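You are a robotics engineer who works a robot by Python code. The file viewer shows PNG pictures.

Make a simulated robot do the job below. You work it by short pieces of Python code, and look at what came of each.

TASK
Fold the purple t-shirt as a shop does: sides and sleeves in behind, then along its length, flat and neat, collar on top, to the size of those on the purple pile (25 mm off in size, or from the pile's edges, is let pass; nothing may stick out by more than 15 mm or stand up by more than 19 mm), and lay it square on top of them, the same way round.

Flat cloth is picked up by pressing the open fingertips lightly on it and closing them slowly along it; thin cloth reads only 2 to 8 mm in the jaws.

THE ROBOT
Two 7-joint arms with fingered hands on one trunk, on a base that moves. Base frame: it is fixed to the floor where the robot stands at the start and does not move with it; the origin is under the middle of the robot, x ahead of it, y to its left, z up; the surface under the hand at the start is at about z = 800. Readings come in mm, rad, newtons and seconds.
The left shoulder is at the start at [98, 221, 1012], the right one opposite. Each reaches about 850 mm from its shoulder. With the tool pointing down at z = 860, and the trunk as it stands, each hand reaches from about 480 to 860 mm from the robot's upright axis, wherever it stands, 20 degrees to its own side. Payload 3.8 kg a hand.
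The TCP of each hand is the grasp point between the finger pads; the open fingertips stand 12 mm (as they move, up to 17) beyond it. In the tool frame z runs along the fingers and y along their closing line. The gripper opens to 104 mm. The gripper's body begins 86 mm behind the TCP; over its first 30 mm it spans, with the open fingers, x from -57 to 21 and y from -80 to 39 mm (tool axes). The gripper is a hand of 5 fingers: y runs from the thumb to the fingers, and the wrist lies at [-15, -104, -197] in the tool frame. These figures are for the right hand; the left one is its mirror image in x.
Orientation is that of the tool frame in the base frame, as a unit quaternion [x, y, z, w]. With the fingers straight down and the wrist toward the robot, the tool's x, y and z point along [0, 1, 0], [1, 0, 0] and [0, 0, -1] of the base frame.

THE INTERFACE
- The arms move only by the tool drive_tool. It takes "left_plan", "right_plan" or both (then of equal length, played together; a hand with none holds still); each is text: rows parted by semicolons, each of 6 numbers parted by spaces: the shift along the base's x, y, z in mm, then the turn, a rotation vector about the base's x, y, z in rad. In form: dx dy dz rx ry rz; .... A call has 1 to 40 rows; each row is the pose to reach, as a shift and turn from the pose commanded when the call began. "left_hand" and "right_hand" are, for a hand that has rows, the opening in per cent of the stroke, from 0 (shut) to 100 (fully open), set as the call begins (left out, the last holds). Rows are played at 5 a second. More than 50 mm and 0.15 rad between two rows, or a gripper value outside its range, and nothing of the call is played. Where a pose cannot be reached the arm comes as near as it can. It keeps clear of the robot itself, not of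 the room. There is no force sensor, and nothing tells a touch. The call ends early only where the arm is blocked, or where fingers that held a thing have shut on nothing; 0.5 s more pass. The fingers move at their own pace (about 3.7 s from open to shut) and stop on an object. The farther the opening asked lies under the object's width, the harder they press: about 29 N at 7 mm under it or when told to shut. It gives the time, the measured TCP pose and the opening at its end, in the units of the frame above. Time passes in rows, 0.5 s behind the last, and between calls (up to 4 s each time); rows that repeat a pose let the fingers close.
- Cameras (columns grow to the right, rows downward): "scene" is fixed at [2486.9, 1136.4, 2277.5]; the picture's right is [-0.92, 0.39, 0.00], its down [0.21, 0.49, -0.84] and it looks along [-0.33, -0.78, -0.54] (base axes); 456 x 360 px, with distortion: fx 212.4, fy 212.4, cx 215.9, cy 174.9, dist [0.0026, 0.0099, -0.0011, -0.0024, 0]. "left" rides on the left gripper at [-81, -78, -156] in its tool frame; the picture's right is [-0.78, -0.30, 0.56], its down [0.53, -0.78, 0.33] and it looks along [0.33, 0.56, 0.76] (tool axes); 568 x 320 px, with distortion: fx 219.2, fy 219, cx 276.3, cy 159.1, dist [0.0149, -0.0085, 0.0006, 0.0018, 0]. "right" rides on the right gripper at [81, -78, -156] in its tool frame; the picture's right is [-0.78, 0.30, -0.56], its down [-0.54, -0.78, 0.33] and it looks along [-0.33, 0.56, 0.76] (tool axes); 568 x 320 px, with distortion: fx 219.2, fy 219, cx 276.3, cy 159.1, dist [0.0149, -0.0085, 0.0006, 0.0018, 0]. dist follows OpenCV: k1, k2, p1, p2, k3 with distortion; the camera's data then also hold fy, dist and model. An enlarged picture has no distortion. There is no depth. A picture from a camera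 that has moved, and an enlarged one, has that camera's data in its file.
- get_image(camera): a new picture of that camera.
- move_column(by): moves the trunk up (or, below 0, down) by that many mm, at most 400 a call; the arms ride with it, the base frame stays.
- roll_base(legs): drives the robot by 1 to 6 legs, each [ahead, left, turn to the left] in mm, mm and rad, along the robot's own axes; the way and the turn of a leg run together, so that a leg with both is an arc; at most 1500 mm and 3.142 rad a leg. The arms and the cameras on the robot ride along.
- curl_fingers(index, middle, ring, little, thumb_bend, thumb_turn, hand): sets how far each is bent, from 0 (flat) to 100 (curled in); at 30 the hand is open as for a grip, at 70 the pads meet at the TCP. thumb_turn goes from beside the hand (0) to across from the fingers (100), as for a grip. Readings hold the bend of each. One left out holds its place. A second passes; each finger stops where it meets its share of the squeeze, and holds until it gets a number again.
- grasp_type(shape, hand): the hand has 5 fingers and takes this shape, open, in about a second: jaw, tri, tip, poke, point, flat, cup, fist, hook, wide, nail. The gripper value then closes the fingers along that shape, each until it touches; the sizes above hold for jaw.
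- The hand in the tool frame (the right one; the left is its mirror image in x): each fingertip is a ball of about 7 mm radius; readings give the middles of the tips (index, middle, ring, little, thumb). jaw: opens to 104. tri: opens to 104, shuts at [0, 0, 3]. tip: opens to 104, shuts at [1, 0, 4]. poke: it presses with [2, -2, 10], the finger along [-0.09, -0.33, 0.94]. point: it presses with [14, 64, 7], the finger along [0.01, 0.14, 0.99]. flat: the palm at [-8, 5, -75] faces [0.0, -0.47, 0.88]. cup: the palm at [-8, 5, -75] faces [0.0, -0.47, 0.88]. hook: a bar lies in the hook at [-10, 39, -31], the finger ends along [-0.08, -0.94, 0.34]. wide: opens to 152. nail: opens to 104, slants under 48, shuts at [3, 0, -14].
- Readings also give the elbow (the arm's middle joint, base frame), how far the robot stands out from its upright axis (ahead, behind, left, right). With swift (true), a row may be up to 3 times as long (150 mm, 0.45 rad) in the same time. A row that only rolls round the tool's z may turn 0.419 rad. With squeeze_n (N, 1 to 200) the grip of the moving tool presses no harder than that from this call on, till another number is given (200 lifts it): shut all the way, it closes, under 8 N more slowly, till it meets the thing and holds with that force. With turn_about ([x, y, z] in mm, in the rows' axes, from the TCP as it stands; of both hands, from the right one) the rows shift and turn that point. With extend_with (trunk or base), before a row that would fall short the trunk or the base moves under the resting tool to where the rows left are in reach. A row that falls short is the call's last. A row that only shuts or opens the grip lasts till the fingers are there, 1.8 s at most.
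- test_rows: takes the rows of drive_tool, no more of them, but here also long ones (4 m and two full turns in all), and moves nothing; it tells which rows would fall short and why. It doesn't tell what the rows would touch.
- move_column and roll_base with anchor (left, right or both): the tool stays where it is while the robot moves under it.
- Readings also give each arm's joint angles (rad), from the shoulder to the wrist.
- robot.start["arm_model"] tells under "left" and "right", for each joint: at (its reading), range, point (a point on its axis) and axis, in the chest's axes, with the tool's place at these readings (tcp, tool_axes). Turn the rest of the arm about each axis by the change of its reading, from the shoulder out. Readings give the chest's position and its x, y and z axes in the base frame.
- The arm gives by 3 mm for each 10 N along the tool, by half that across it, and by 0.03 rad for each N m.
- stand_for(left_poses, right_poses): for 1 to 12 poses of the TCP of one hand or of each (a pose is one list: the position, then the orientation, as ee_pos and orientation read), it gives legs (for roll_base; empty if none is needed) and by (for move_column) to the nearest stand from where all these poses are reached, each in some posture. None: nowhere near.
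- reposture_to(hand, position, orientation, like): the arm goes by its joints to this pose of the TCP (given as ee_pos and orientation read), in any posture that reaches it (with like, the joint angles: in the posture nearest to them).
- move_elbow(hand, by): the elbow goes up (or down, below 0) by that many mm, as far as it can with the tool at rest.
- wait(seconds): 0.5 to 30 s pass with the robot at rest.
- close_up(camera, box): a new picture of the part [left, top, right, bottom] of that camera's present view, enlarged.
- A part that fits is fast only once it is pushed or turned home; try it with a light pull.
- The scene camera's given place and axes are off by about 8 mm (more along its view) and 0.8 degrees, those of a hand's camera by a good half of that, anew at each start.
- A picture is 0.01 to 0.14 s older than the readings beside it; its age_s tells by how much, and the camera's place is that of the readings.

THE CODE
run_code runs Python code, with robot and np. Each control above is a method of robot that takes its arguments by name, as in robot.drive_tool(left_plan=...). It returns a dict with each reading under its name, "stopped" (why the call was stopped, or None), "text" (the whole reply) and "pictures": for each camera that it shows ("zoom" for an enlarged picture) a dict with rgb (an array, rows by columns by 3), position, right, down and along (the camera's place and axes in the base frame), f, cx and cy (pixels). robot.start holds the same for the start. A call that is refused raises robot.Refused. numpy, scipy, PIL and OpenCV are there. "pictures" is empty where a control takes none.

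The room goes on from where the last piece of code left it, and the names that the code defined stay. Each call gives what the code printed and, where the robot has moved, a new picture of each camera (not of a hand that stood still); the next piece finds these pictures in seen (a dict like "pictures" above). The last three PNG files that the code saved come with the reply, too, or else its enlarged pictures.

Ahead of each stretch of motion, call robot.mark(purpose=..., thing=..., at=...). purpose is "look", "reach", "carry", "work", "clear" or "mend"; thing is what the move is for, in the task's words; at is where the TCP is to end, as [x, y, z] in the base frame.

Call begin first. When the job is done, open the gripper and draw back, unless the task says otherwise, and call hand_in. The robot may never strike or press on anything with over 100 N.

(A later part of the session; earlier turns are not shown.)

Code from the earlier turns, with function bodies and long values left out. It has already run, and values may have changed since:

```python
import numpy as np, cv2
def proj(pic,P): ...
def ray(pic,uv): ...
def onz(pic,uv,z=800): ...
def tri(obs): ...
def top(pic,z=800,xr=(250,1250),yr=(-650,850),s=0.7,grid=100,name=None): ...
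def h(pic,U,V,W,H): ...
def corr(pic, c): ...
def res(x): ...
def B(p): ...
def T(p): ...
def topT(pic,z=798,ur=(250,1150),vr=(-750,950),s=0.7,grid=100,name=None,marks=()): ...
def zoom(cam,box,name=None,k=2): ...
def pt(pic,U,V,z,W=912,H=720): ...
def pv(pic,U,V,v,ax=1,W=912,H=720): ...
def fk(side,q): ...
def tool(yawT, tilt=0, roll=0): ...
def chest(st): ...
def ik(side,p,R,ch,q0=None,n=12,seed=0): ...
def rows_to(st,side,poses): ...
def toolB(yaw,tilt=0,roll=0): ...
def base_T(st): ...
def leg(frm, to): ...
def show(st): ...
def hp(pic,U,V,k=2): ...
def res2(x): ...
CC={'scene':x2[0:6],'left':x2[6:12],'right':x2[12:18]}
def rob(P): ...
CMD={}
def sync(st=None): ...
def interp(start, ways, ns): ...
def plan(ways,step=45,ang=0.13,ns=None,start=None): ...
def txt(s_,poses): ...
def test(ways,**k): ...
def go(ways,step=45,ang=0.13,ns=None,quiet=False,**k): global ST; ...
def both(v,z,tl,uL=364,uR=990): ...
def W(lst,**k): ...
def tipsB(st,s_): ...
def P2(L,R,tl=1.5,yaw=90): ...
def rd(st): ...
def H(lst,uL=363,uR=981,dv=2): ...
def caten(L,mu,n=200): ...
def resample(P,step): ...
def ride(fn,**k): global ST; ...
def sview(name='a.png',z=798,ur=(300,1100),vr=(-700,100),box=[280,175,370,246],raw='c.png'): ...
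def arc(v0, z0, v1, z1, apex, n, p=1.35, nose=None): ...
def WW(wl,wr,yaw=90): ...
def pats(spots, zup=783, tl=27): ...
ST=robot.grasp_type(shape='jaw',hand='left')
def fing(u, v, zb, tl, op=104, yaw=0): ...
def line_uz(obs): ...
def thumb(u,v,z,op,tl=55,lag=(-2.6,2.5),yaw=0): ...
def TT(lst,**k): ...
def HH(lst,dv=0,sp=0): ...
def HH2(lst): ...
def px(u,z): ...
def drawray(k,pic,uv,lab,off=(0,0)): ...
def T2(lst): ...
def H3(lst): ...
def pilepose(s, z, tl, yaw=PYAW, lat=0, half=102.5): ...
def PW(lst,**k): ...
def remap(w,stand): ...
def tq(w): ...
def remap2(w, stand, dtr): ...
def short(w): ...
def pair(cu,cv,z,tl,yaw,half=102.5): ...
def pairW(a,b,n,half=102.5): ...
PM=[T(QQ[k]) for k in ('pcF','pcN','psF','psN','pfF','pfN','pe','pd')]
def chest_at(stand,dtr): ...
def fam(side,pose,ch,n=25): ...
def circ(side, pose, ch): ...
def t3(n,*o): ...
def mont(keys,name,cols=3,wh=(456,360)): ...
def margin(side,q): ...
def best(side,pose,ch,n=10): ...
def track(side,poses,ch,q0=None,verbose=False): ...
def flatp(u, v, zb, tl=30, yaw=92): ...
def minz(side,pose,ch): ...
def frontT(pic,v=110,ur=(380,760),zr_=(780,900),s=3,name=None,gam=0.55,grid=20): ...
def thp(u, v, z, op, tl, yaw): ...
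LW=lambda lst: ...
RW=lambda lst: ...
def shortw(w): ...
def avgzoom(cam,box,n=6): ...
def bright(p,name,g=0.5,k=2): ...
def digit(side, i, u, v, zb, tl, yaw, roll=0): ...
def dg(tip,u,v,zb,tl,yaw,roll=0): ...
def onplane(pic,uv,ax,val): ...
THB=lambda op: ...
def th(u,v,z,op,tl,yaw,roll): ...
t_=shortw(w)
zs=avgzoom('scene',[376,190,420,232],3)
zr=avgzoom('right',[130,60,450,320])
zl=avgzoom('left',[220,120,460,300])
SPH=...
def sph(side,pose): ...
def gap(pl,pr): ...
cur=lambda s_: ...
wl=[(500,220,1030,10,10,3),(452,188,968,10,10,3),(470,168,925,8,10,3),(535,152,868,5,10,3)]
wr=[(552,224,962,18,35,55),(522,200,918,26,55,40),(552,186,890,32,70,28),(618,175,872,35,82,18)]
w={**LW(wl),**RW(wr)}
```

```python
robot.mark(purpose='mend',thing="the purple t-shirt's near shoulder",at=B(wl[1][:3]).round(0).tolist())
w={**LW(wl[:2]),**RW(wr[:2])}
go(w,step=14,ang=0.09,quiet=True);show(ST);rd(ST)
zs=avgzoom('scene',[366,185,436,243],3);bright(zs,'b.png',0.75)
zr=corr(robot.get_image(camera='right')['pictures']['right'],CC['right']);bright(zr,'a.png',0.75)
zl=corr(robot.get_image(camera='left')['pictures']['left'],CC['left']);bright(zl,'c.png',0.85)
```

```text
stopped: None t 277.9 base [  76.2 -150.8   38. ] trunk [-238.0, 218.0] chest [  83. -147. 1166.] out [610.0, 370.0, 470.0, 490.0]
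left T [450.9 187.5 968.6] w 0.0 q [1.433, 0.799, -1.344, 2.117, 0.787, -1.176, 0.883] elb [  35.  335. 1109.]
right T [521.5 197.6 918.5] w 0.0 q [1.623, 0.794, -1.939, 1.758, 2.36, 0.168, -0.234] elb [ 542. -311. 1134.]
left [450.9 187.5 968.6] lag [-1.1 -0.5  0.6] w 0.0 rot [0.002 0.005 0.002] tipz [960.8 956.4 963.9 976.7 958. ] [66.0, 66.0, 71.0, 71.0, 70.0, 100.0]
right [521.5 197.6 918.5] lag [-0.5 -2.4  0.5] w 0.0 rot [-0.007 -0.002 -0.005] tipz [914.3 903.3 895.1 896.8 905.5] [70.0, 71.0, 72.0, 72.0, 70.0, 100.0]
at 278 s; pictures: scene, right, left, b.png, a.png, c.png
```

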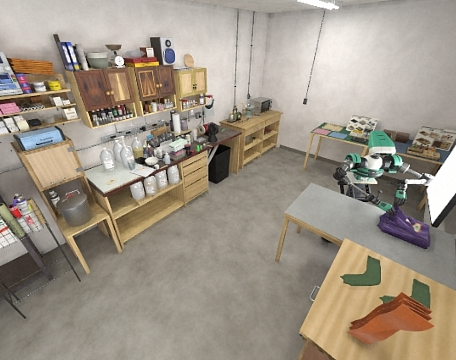

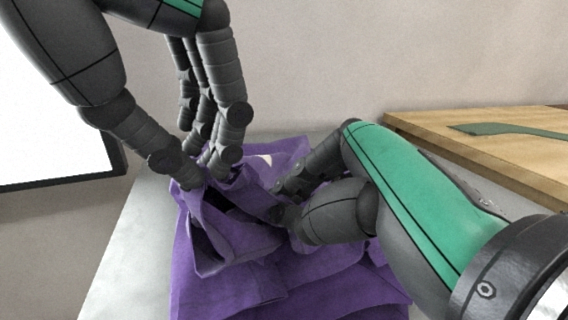

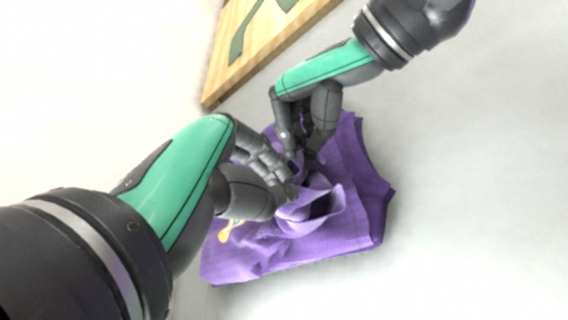

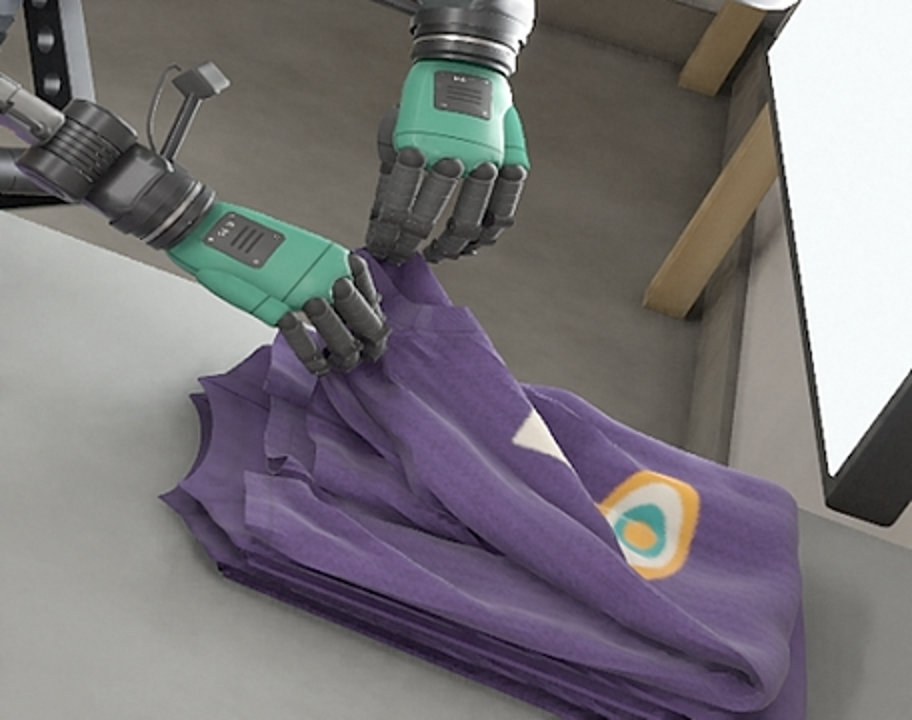

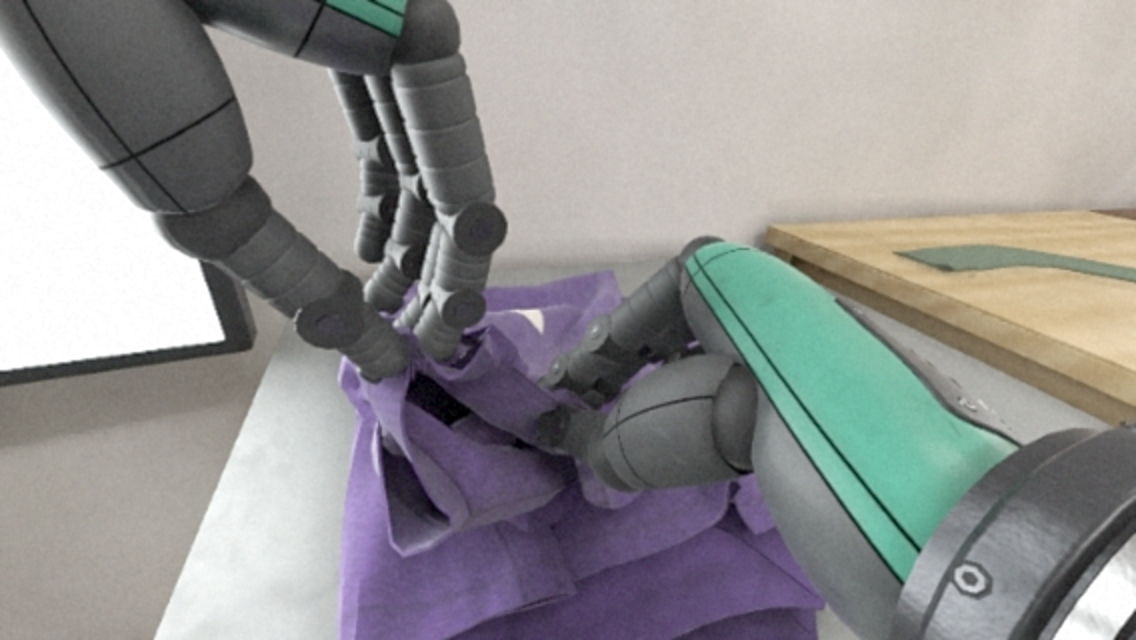

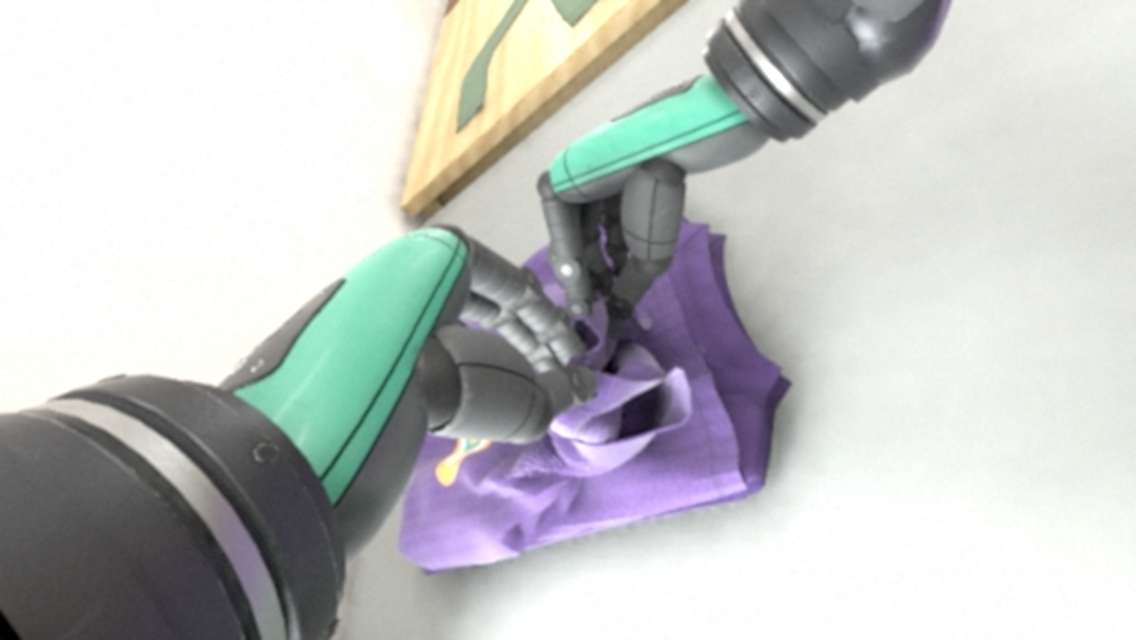

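```python
wl=[(462,176,932,8,10,3),(498,160,886,5,10,3)]
wr=[(543,192,896,31,68,30),(580,186,878,35,80,20)]
wl2=[(496,158,900,5,10,3),(480,160,935,5,10,3)]
wr2=[(610,186,872,36,85,14),(692,188,858,36,92,4)]
w={**LW(wl+wl2),**RW(wr+wr2)}
print([np.round(gap(a,b),0) for a,b in zip(w['left'],w['right'])],[round(min(c[2]-r for c,r in sph('right',b))) for b in w['right']])
t_=shortw(w);print(t_)
if t_=='ok':
    robot.mark(purpose='mend',thing="the purple t-shirt's far shoulder",at=B(wr2[1][:3]).round(0).tolist())
    go({**LW(wl),**RW(wr)},step=14,ang=0.09,quiet=True)
    go({**LW([wl[1]]+wl2),**RW([wr[1]]+wr2)},ns=[4,3,7],left_hand=45,quiet=True);show(ST);rd(ST)
    zs=avgzoom('scene',[366,190,436,248],3);bright(zs,'b.png',0.75)
    zr=corr(robot.get_image(camera='right')['pictures']['right'],CC['right']);bright(zr,'a.png',0.75)
    zl=corr(robot.get_image(camera='left')['pictures']['left'],CC['left']);bright(zl,'c.png',0.85)
```

```text
[array([48.,  5.,  9.]), array([36.,  5., 12.]), array([68.,  5.,  9.]), array([137.,   5.,  18.])] [881, 863, 857, 843]
ok
stopped: None t 284.1 base [  76.2 -150.8   38. ] trunk [-238.0, 218.0] chest [  83. -147. 1167.] out [740.0, 370.0, 430.0, 400.0]
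left T [479.1 159.2 935.9] w 45.1 q [1.422, 0.625, -1.396, 1.972, 0.777, -1.22, 0.894] elb [  82.  319. 1098.]
right T [690.6 186.2 859. ] w 0.0 q [1.054, 0.457, -0.857, 0.827, 2.183, -0.794, -1.396] elb [ 498. -243. 1015.]
left [479.1 159.2 935.9] lag [-0.9 -0.8  0.9] w 45.1 rot [0.005 0.001 0.001] tipz [927.4 928.7 933.  947.3 923. ] [52.0, 52.0, 52.0, 52.0, 54.0, 100.0]
right [690.6 186.2 859. ] lag [-1.4 -1.8  1. ] w 0.0 rot [ 0.002  0.001 -0.006] tipz [850.9 849.6 849.4 861.4 845. ] [70.0, 71.0, 72.0, 72.0, 70.0, 100.0]
at 284 s; pictures: scene, right, left, b.png, a.png, c.png
```

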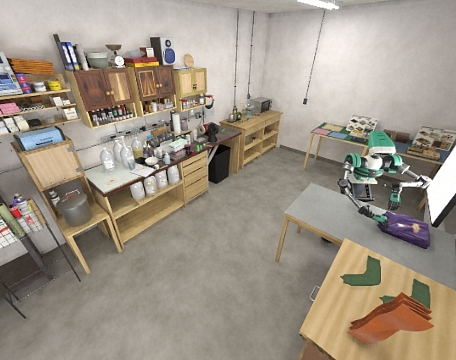

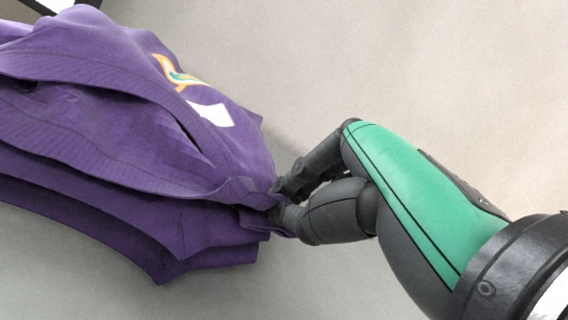

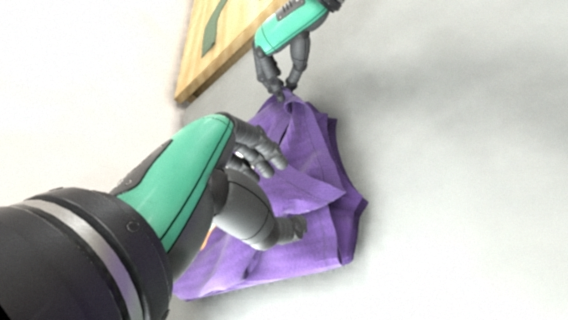

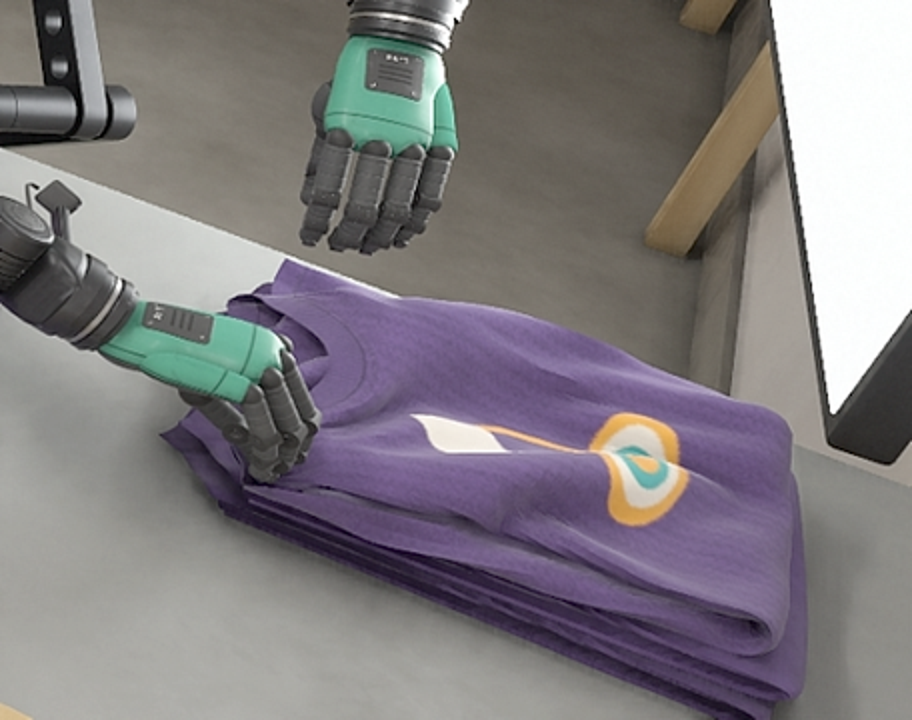

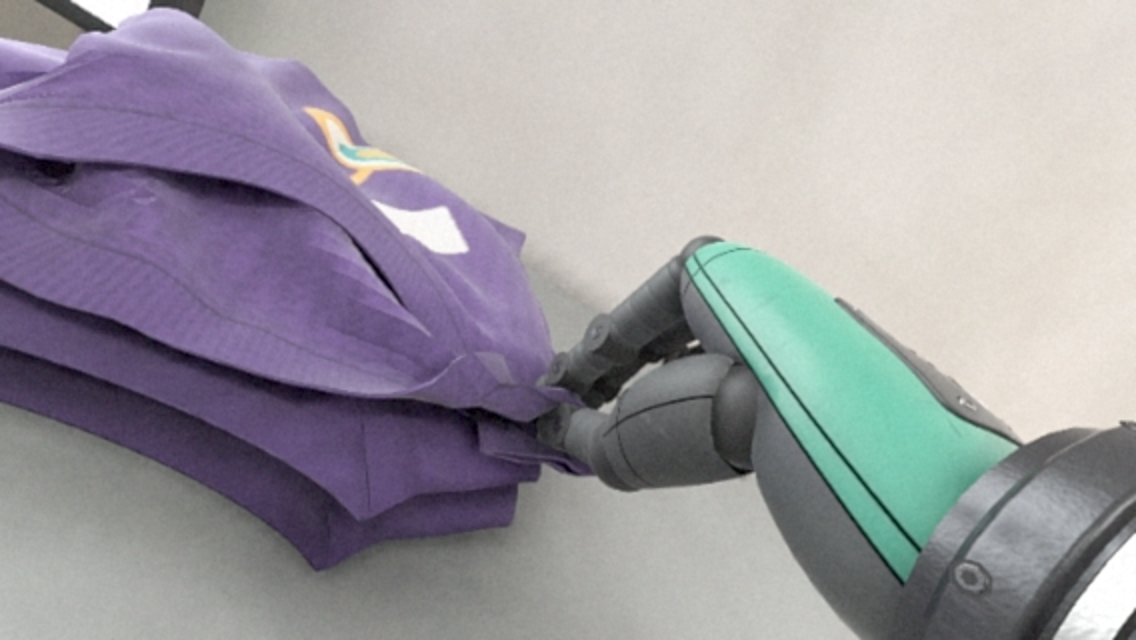

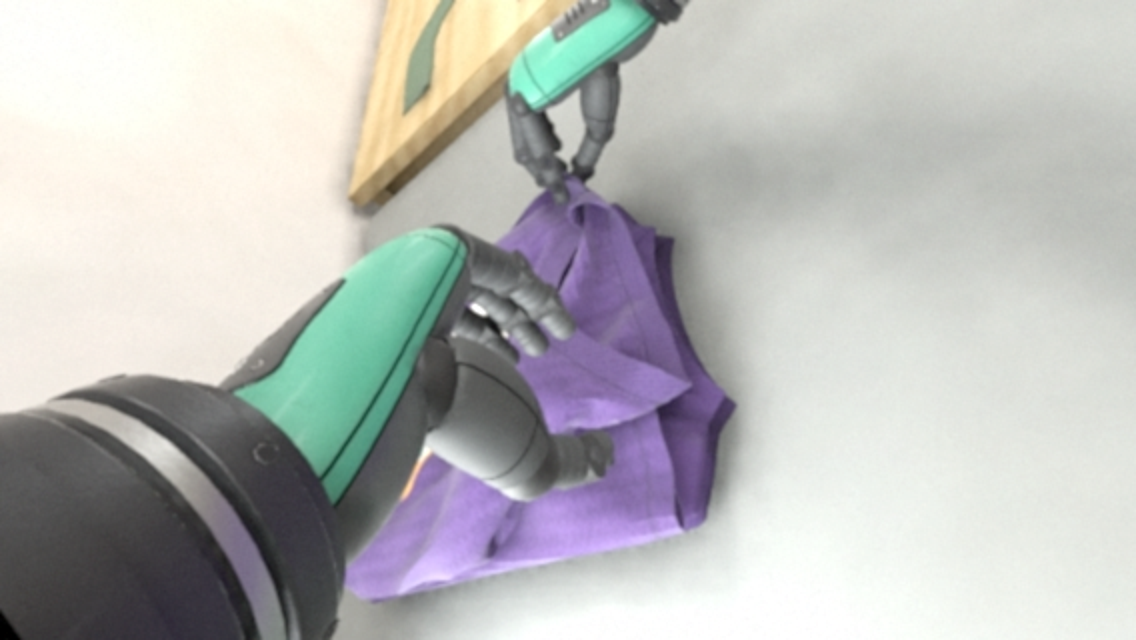

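```python
PM2=[m+np.array([0,32,0]) for m in PM[:6]]
zl=avgzoom('left',[160,70,400,310]);bright(zl,'c.png',0.9)
a=topT(zs,z=848,ur=(370,760),vr=(90,520),s=2,grid=50,marks=PM2,name='a.png')
b=topT(zl,z=850,ur=(370,760),vr=(90,520),s=2,grid=50,marks=PM2,name='b.png')
print(T(zl['position']))
```

```text
[ 401.9187   56.3953 1084.8698]
at 284 s; pictures: c.png, a.png, b.png
```

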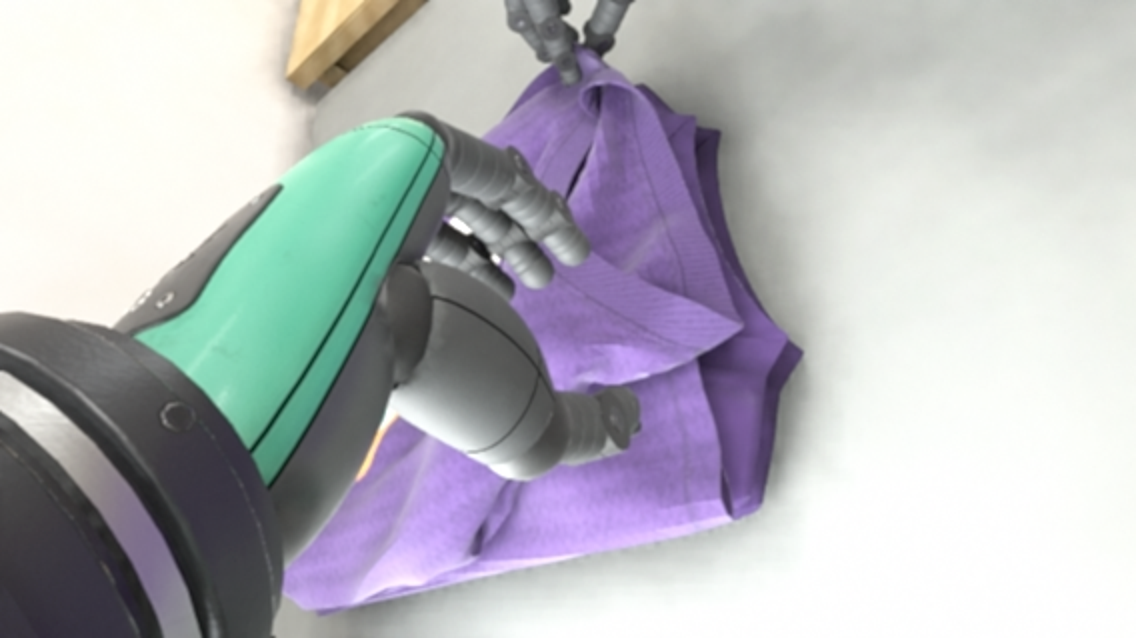

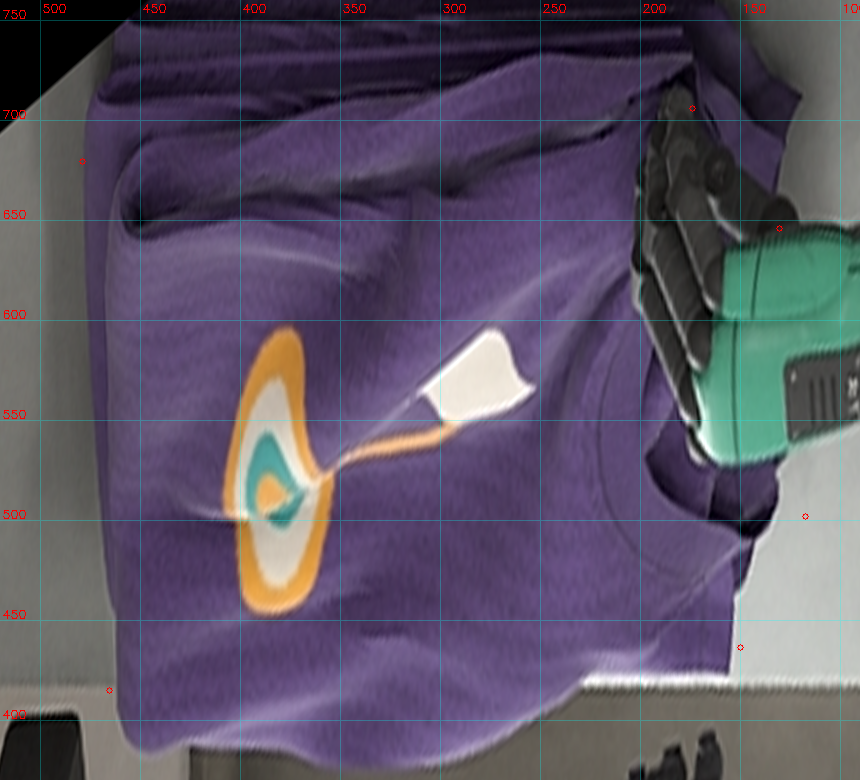

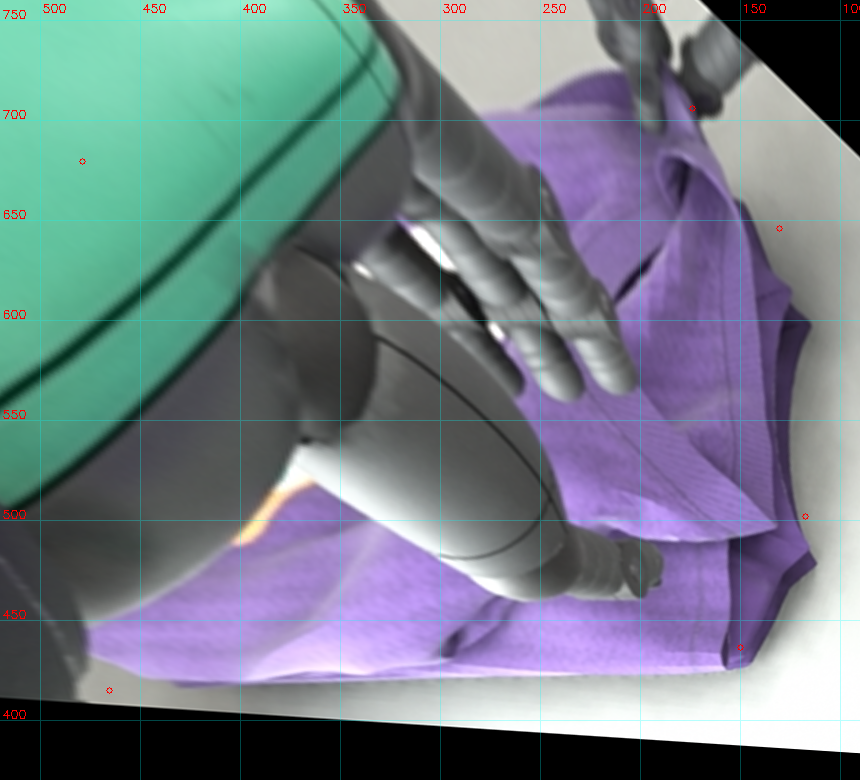

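```python
def thL(u,v,z,op,tl,yaw,roll=0):
    R=tool(yaw,tl,roll); d=T(R@np.array(THB(op))); return (u-d[0],v-d[1],z-d[2],tl,yaw,roll)
w=LW([thL(425,172,885,45,30,8),thL(440,176,868,45,42,6)]);w2=LW([thL(425,172,885,45,30,8),thL(440,176,868,45,42,6),thL(500,180,854,45,42,6),(445,168,866,42,20,0)])
t_=shortw(w2);print(t_,track('left',w2['left'],chest(ST))[0])
if t_=='ok':
    robot.mark(purpose='mend',thing="the purple t-shirt's near shoulder",at=B(thL(500,180,854,45,42,6)[:3]).round(0).tolist())
    go(w,step=22,quiet=True);show(ST);rd(ST);print(T(tipsB(ST,'left')).round(0))
    zs=avgzoom('scene',[372,192,416,227],3);bright(zs,'b.png',0.75)
    zl=avgzoom('left',[190,110,400,320]);bright(zl,'c.png',0.85)
    zr=avgzoom('right',[0,0,240,160]);bright(zr,'a.png',0.75)
```

```text
ok [(0, 0.31, [-28, 321, 1046]), (0, 0.39, [-49, 302, 1011]), (0, 0.62, [5, 291, 995]), (0, 0.37, [-39, 277, 975])]
stopped: None t 286.1 base [  76.2 -150.8   38. ] trunk [-238.0, 218.0] chest [  82. -147. 1167.] out [740.0, 370.0, 510.0, 400.0]
left T [459.2 176.6 891.6] w 45.1 q [0.867, 0.93, -1.321, 2.131, -0.452, -0.614, 1.487] elb [ -45.  308. 1022.]
right T [690.7 186.2 859.4] w 0.0 q [1.054, 0.459, -0.859, 0.831, 2.182, -0.789, -1.393] elb [ 498. -243. 1015.]
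left [459.2 176.6 891.6] lag [-1.  -1.5  1.3] w 45.1 rot [-0.001  0.    -0.001] tipz [901.9 902.2 905.  916.4 861.7] [52.0, 52.0, 52.0, 52.0, 54.0, 100.0]
right [690.7 186.2 859.4] lag [-1.3 -1.8  1.4] w 0.0 rot [-0.    -0.001 -0.007] tipz [851.3 850.  849.8 861.9 845.4] [70.0, 71.0, 72.0, 72.0, 70.0, 100.0]
[[485. 173. 909.]
 [483. 189. 909.]
 [479. 206. 912.]
 [470. 221. 923.]
 [439. 174. 869.]]
at 286 s; pictures: scene, left, b.png, c.png, a.png
```

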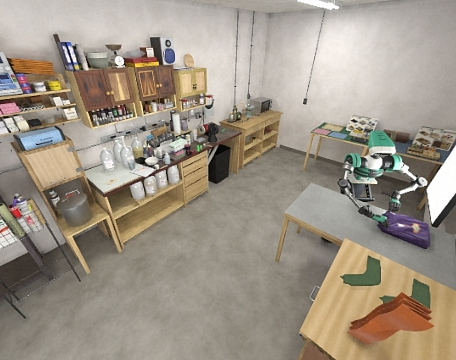

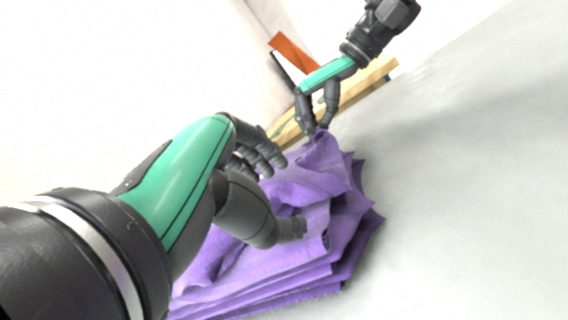

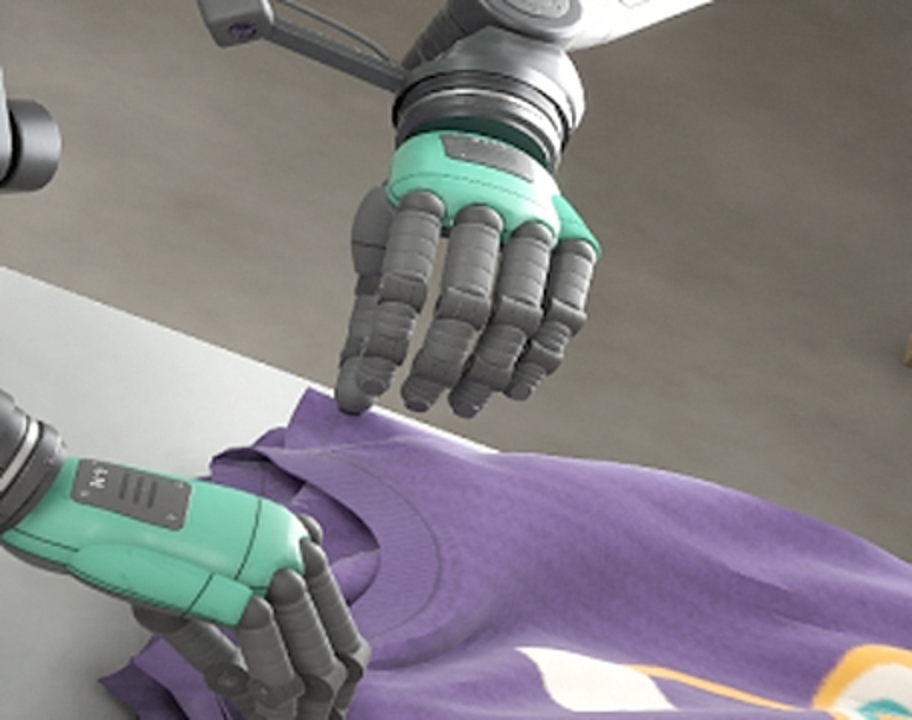

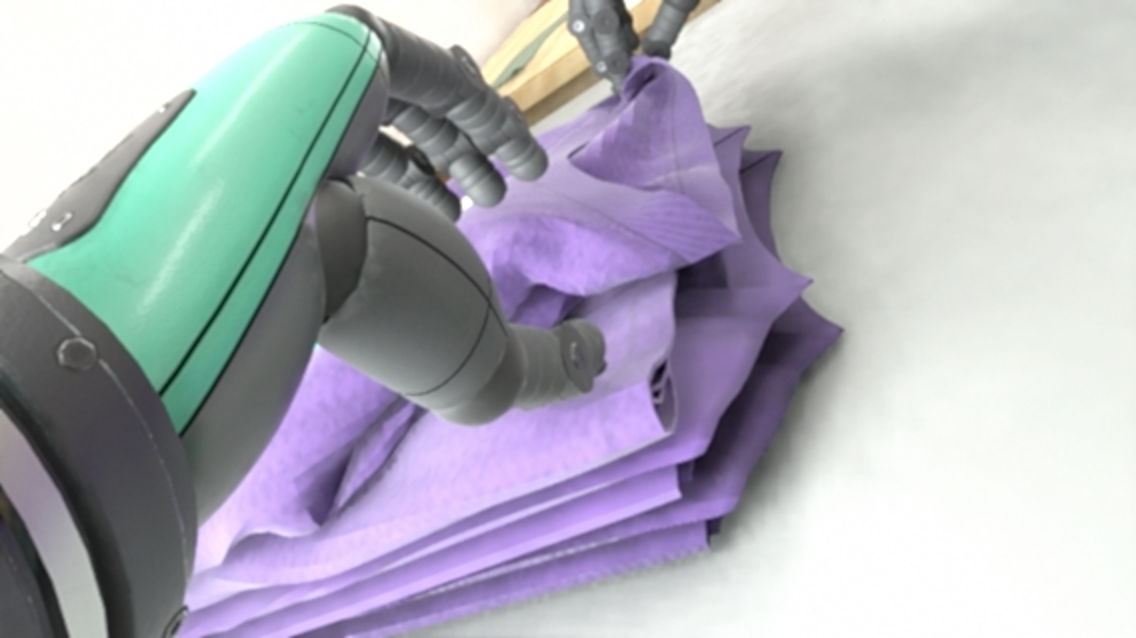

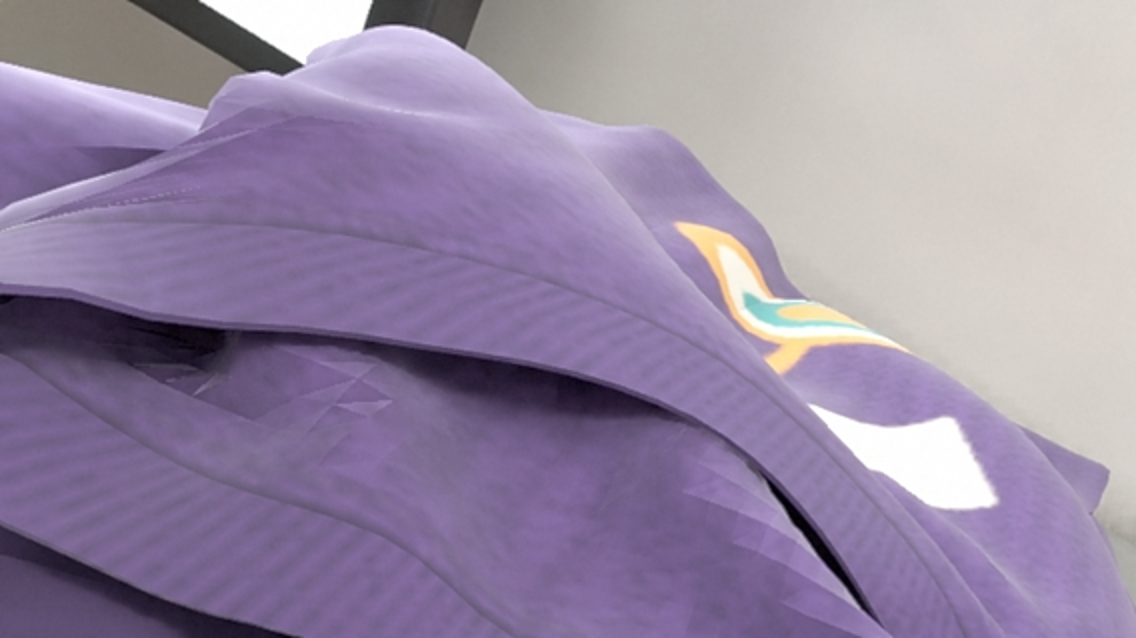

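```python
print(T(zl['position']).round(0),proj(zl,tipsB(ST,'left')[4])*2)
for uv in [(740,238),(680,265),(630,280),(585,295),(530,285),(560,215),(640,225)]:
    print(uv,[onplane(zl,hp(0,*uv),0,u_).round(0) for u_ in (480,492,505)])
for uv in [(645,382),(672,432),(690,460)]:
    print(uv,[onplane(zl,hp(0,*uv),0,u_).round(0) for u_ in (428,438)])
t3('near tip',(zl,(740,238)),(zs,(213,457)))
```

```text
[300.  81. 958.] [572.136  361.1093]
(740, 238) [array([480., 129., 857.]), array([492., 132., 851.]), array([505., 135., 843.])]
(680, 265) [array([480., 149., 858.]), array([492., 153., 851.]), array([505., 158., 844.])]
(630, 280) [array([480., 165., 861.]), array([492., 171., 854.]), array([505., 177., 847.])]
(585, 295) [array([480., 182., 863.]), array([492., 189., 857.]), array([505., 196., 850.])]
(530, 285) [array([480., 196., 875.]), array([492., 203., 870.]), array([505., 212., 864.])]
(560, 215) [array([480., 171., 892.]), array([492., 177., 887.]), array([505., 183., 882.])]
(640, 225) [array([480., 151., 876.]), array([492., 156., 871.]), array([505., 161., 865.])]
(645, 382) [array([428., 155., 862.]), array([438., 161., 855.])]
(672, 432) [array([428., 158., 846.]), array([438., 164., 837.])]
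(690, 460) [array([428., 159., 836.]), array([438., 165., 826.])]
near tip [504. 133. 844.] [1.5 1.5]
at 286 s; pictures: none, as the robot has not moved
```

```python
go(LW([thL(468,177,860,45,42,6),thL(496,178,854.5,45,42,6)]),step=12,quiet=True);rd(ST)
zl0=avgzoom('left',[190,110,400,320]);bright(zl0,'a.png',0.85)
go(LW([(513,180,864,42,6,0),(513,180,864,42,6,0)]),ns=[7,3],left_hand=0,quiet=True);rd(ST);print(T(tipsB(ST,'left')).round(0))
zs=avgzoom('scene',[372,192,416,227],3);bright(zs,'b.png',0.75)
zl=avgzoom('left',[190,110,400,320]);bright(zl,'c.png',0.85)
```

```text
left [515.2 179.6 878. ] lag [-0.9 -0.5  1.2] w 45.1 rot [ 0.001  0.001 -0.   ] tipz [888.3 888.6 891.4 902.8 848.1] [52.0, 52.0, 52.0, 52.0, 54.0, 100.0]
right [690.9 186.1 858.8] lag [-1.1 -1.9  0.8] w 0.0 rot [-0.001  0.    -0.009] tipz [850.7 849.4 849.2 861.3 844.8] [70.0, 71.0, 72.0, 72.0, 70.0, 100.0]
left [512.7 179.4 865.4] lag [-0.3 -0.6  1.4] w 0.0 rot [ 0.002 -0.    -0.   ] tipz [858.2 858.3 859.2 868.7 848.2] [68.0, 69.0, 71.0, 72.0, 70.0, 100.0]
right [690.6 186.1 858.8] lag [-1.4 -1.9  0.8] w 0.0 rot [-0.001  0.    -0.009] tipz [850.7 849.4 849.2 861.3 844.8] [70.0, 71.0, 72.0, 72.0, 70.0, 100.0]
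[[520. 172. 865.]
 [519. 190. 865.]
 [512. 207. 866.]
 [502. 222. 876.]
 [508. 178. 855.]]
at 290 s; pictures: scene, left, a.png, b.png, c.png
```

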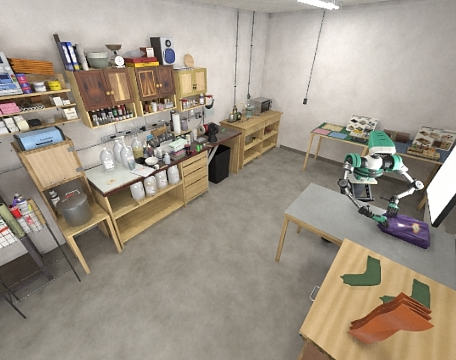

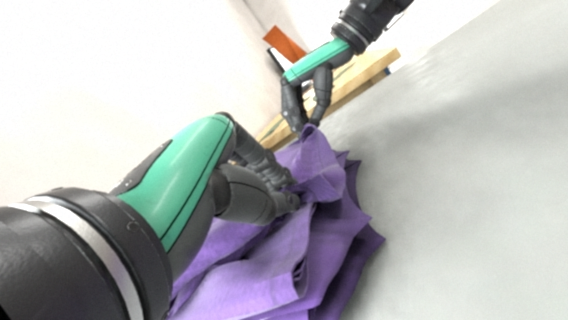

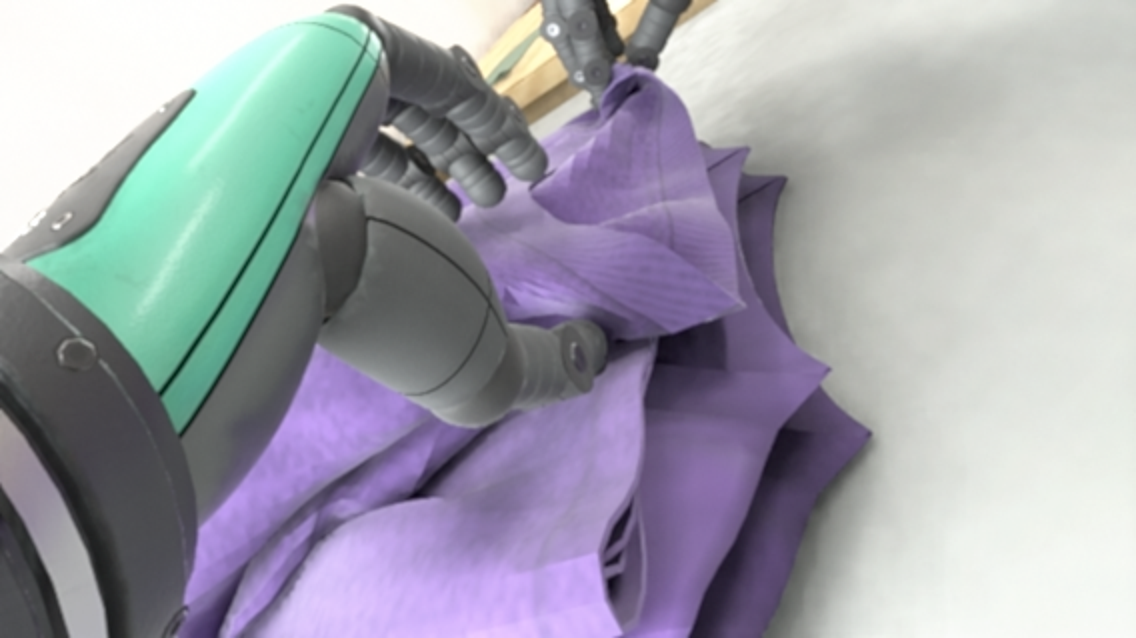

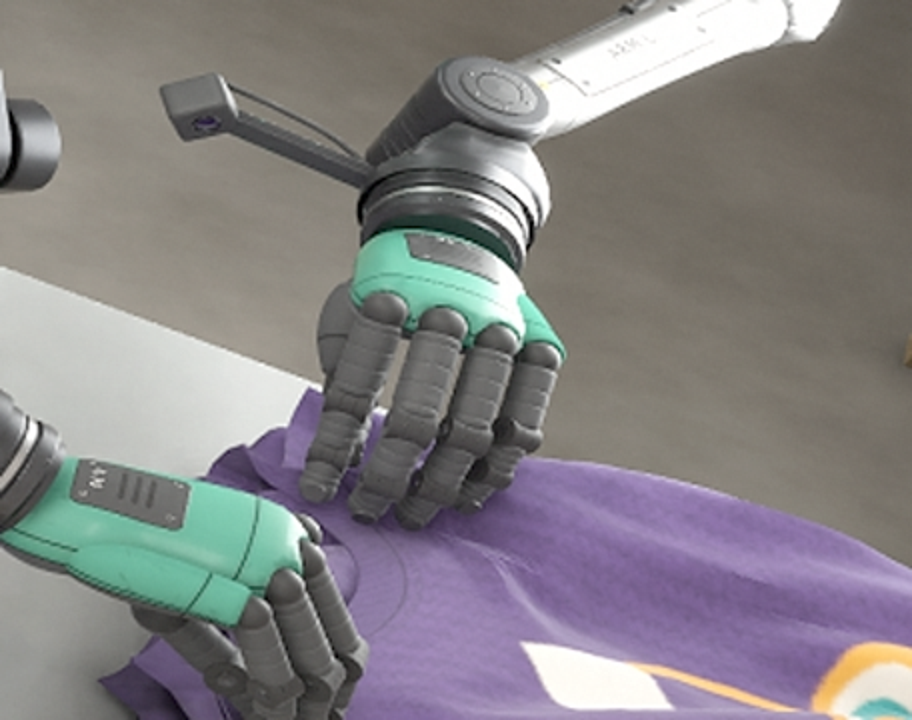

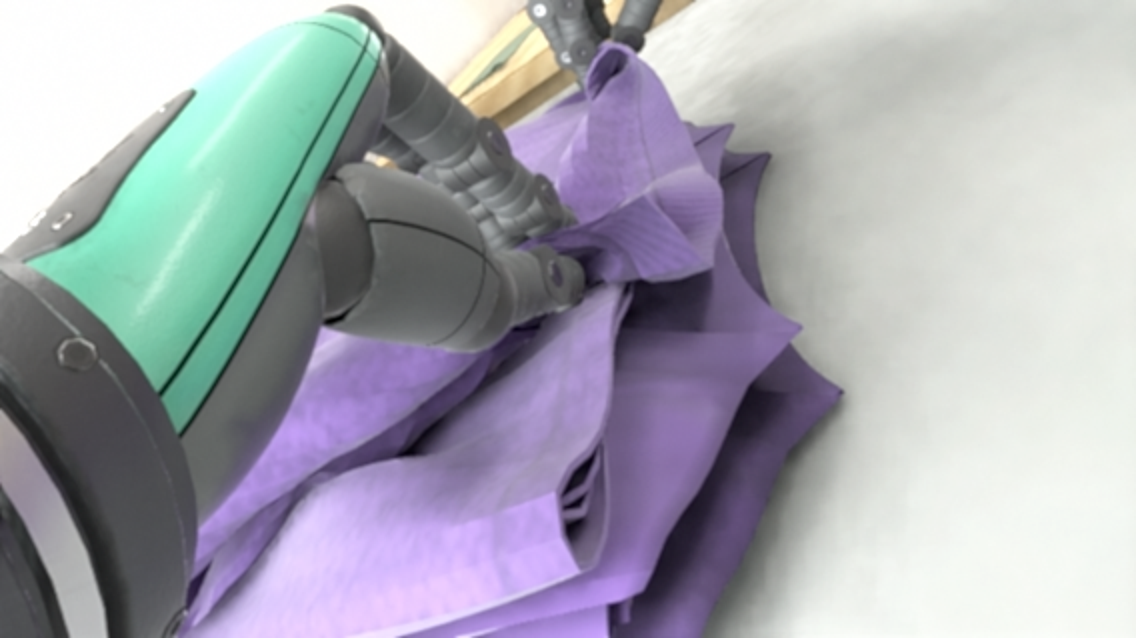

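```python
go(LW([(506,178,880,42,8,0),(478,172,884,42,12,0)]),step=10,quiet=True);rd(ST)
zs=avgzoom('scene',[372,192,416,227],3);bright(zs,'b.png',0.75)
zl=avgzoom('left',[190,110,400,320]);bright(zl,'c.png',0.85)
zr=avgzoom('right',[0,0,320,240]);bright(zr,'a.png',0.75)
```

```text
left [478.5 171.7 884.9] lag [ 0.5 -0.3  0.9] w 0.0 rot [ 0.003 -0.003 -0.001] tipz [877.7 878.3 878.8 888.2 867. ] [68.0, 68.0, 71.0, 72.0, 70.0, 100.0]
right [689.2 186.7 859.1] lag [-2.8 -1.3  1.1] w 0.0 rot [ 0.     0.003 -0.006] tipz [851.  849.7 849.4 861.4 845.1] [70.0, 71.0, 72.0, 72.0, 70.0, 100.0]
at 292 s; pictures: scene, left, b.png, c.png, a.png
```

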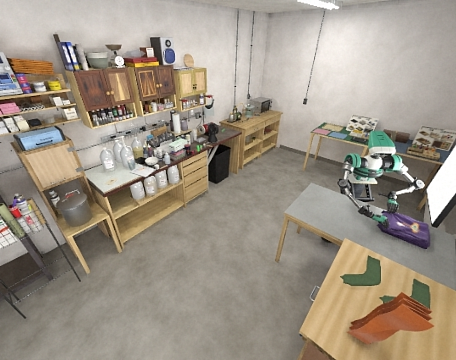

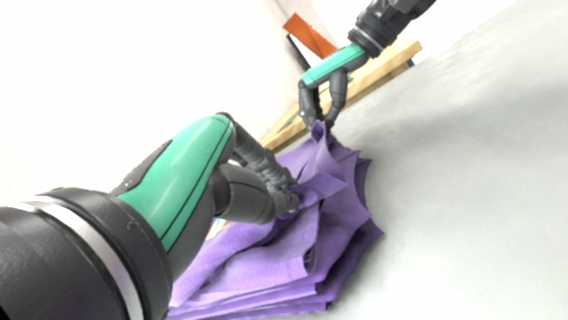

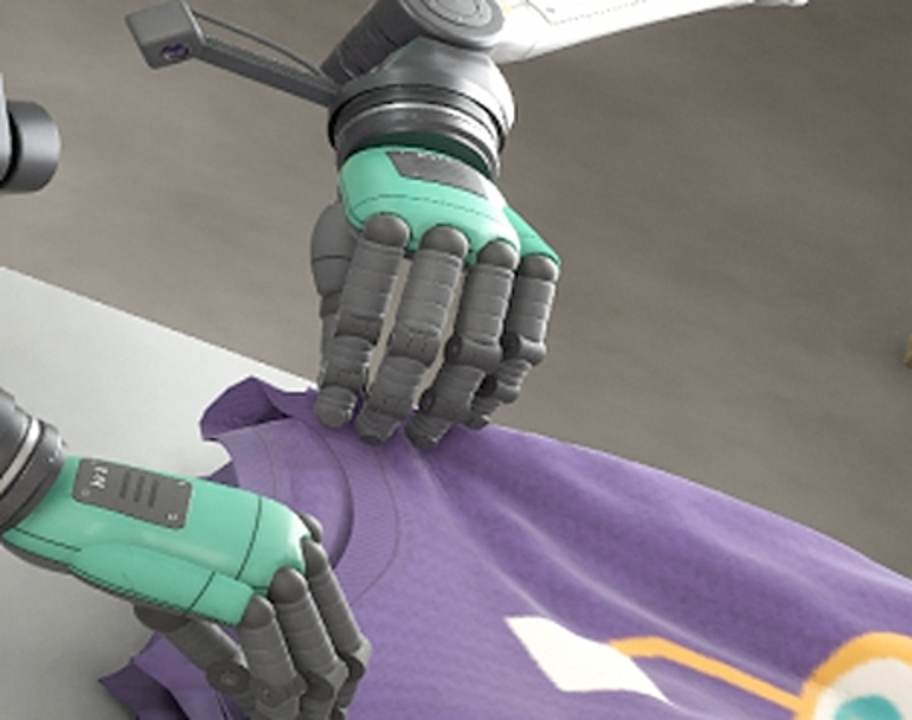

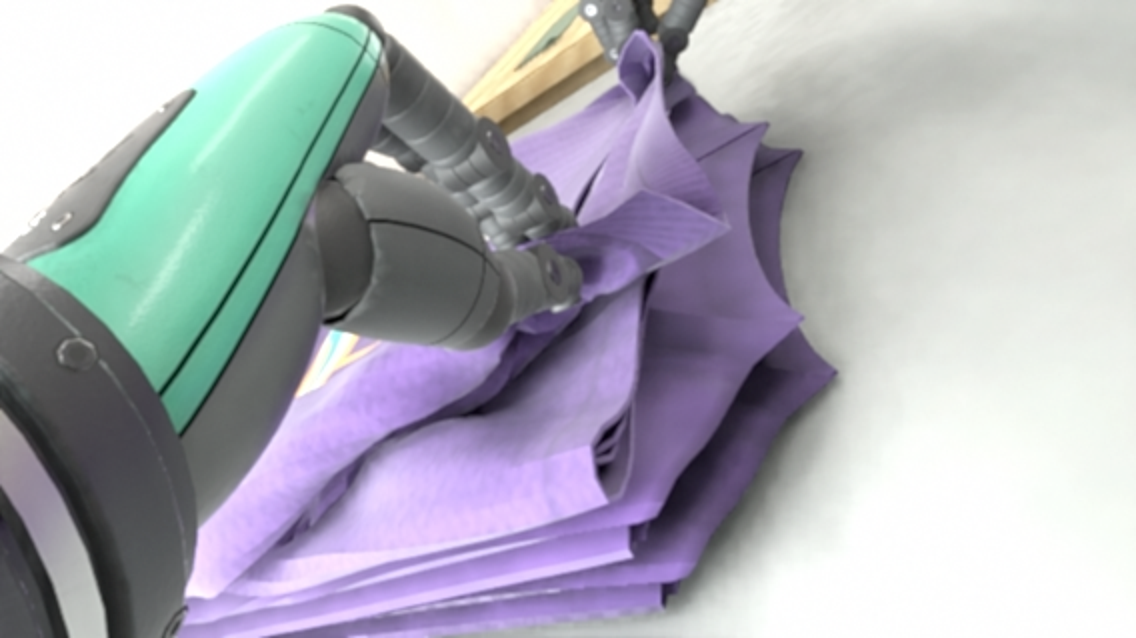

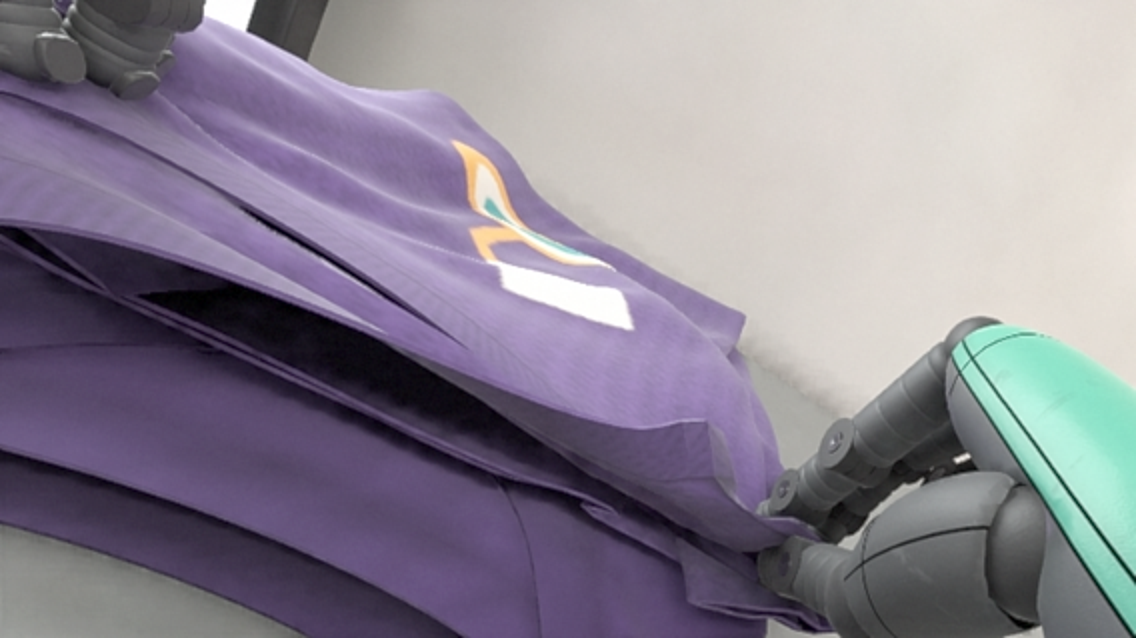

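```python
wl=[(447,180,912,40,14,0),(409,182,872,38,16,0)];wr=[(652,193,880,36,92,4),(616,195,874,36,92,4)]
w={**LW(wl),**RW(wr)}
t_=shortw(w);print(t_,[np.round(gap(a,b),0) for a,b in zip(w['left'],w['right'])],track('left',w['left'],chest(ST))[0])
if t_=='ok':
    go(w,step=12,quiet=True);show(ST);rd(ST)
    zs=avgzoom('scene',[366,190,436,248],3);bright(zs,'b.png',0.75)
    zl=avgzoom('left',[160,110,400,320]);bright(zl,'c.png',0.85)
    zr=avgzoom('right',[0,0,320,240]);bright(zr,'a.png',0.75)
```

```text
ok [array([155.,   5.,  18.]), array([161.,   5.,  18.])] [(0, 0.27, [-42, 309, 1020]), (0, 0.24, [-72, 303, 1018])]
stopped: None t 294.1 base [  76.2 -150.8   38. ] trunk [-238.0, 218.0] chest [  83. -147. 1166.] out [680.0, 370.0, 510.0, 450.0]
left T [409.4 180.9 873.5] w 0.0 q [0.768, 0.993, -1.332, 2.278, -0.483, -0.881, 1.489] elb [ -70.  303. 1018.]
right T [613.8 193.3 875. ] w 0.0 q [0.977, 0.635, -0.997, 1.299, 2.101, -0.531, -1.124] elb [ 501. -297. 1008.]
left [409.4 180.9 873.5] lag [ 0.4 -1.1  1.5] w 0.0 rot [ 0.005 -0.002  0.001] tipz [865.9 866.3 867.2 877.3 856. ] [69.0, 68.0, 71.0, 72.0, 70.0, 100.0]
right [613.8 193.3 875. ] lag [-2.2 -1.7  1. ] w 0.0 rot [ 0.004  0.001 -0.   ] tipz [866.9 865.6 865.4 877.4 861. ] [70.0, 71.0, 72.0, 72.0, 70.0, 100.0]
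at 294 s; pictures: scene, right, left, b.png, c.png, a.png
```

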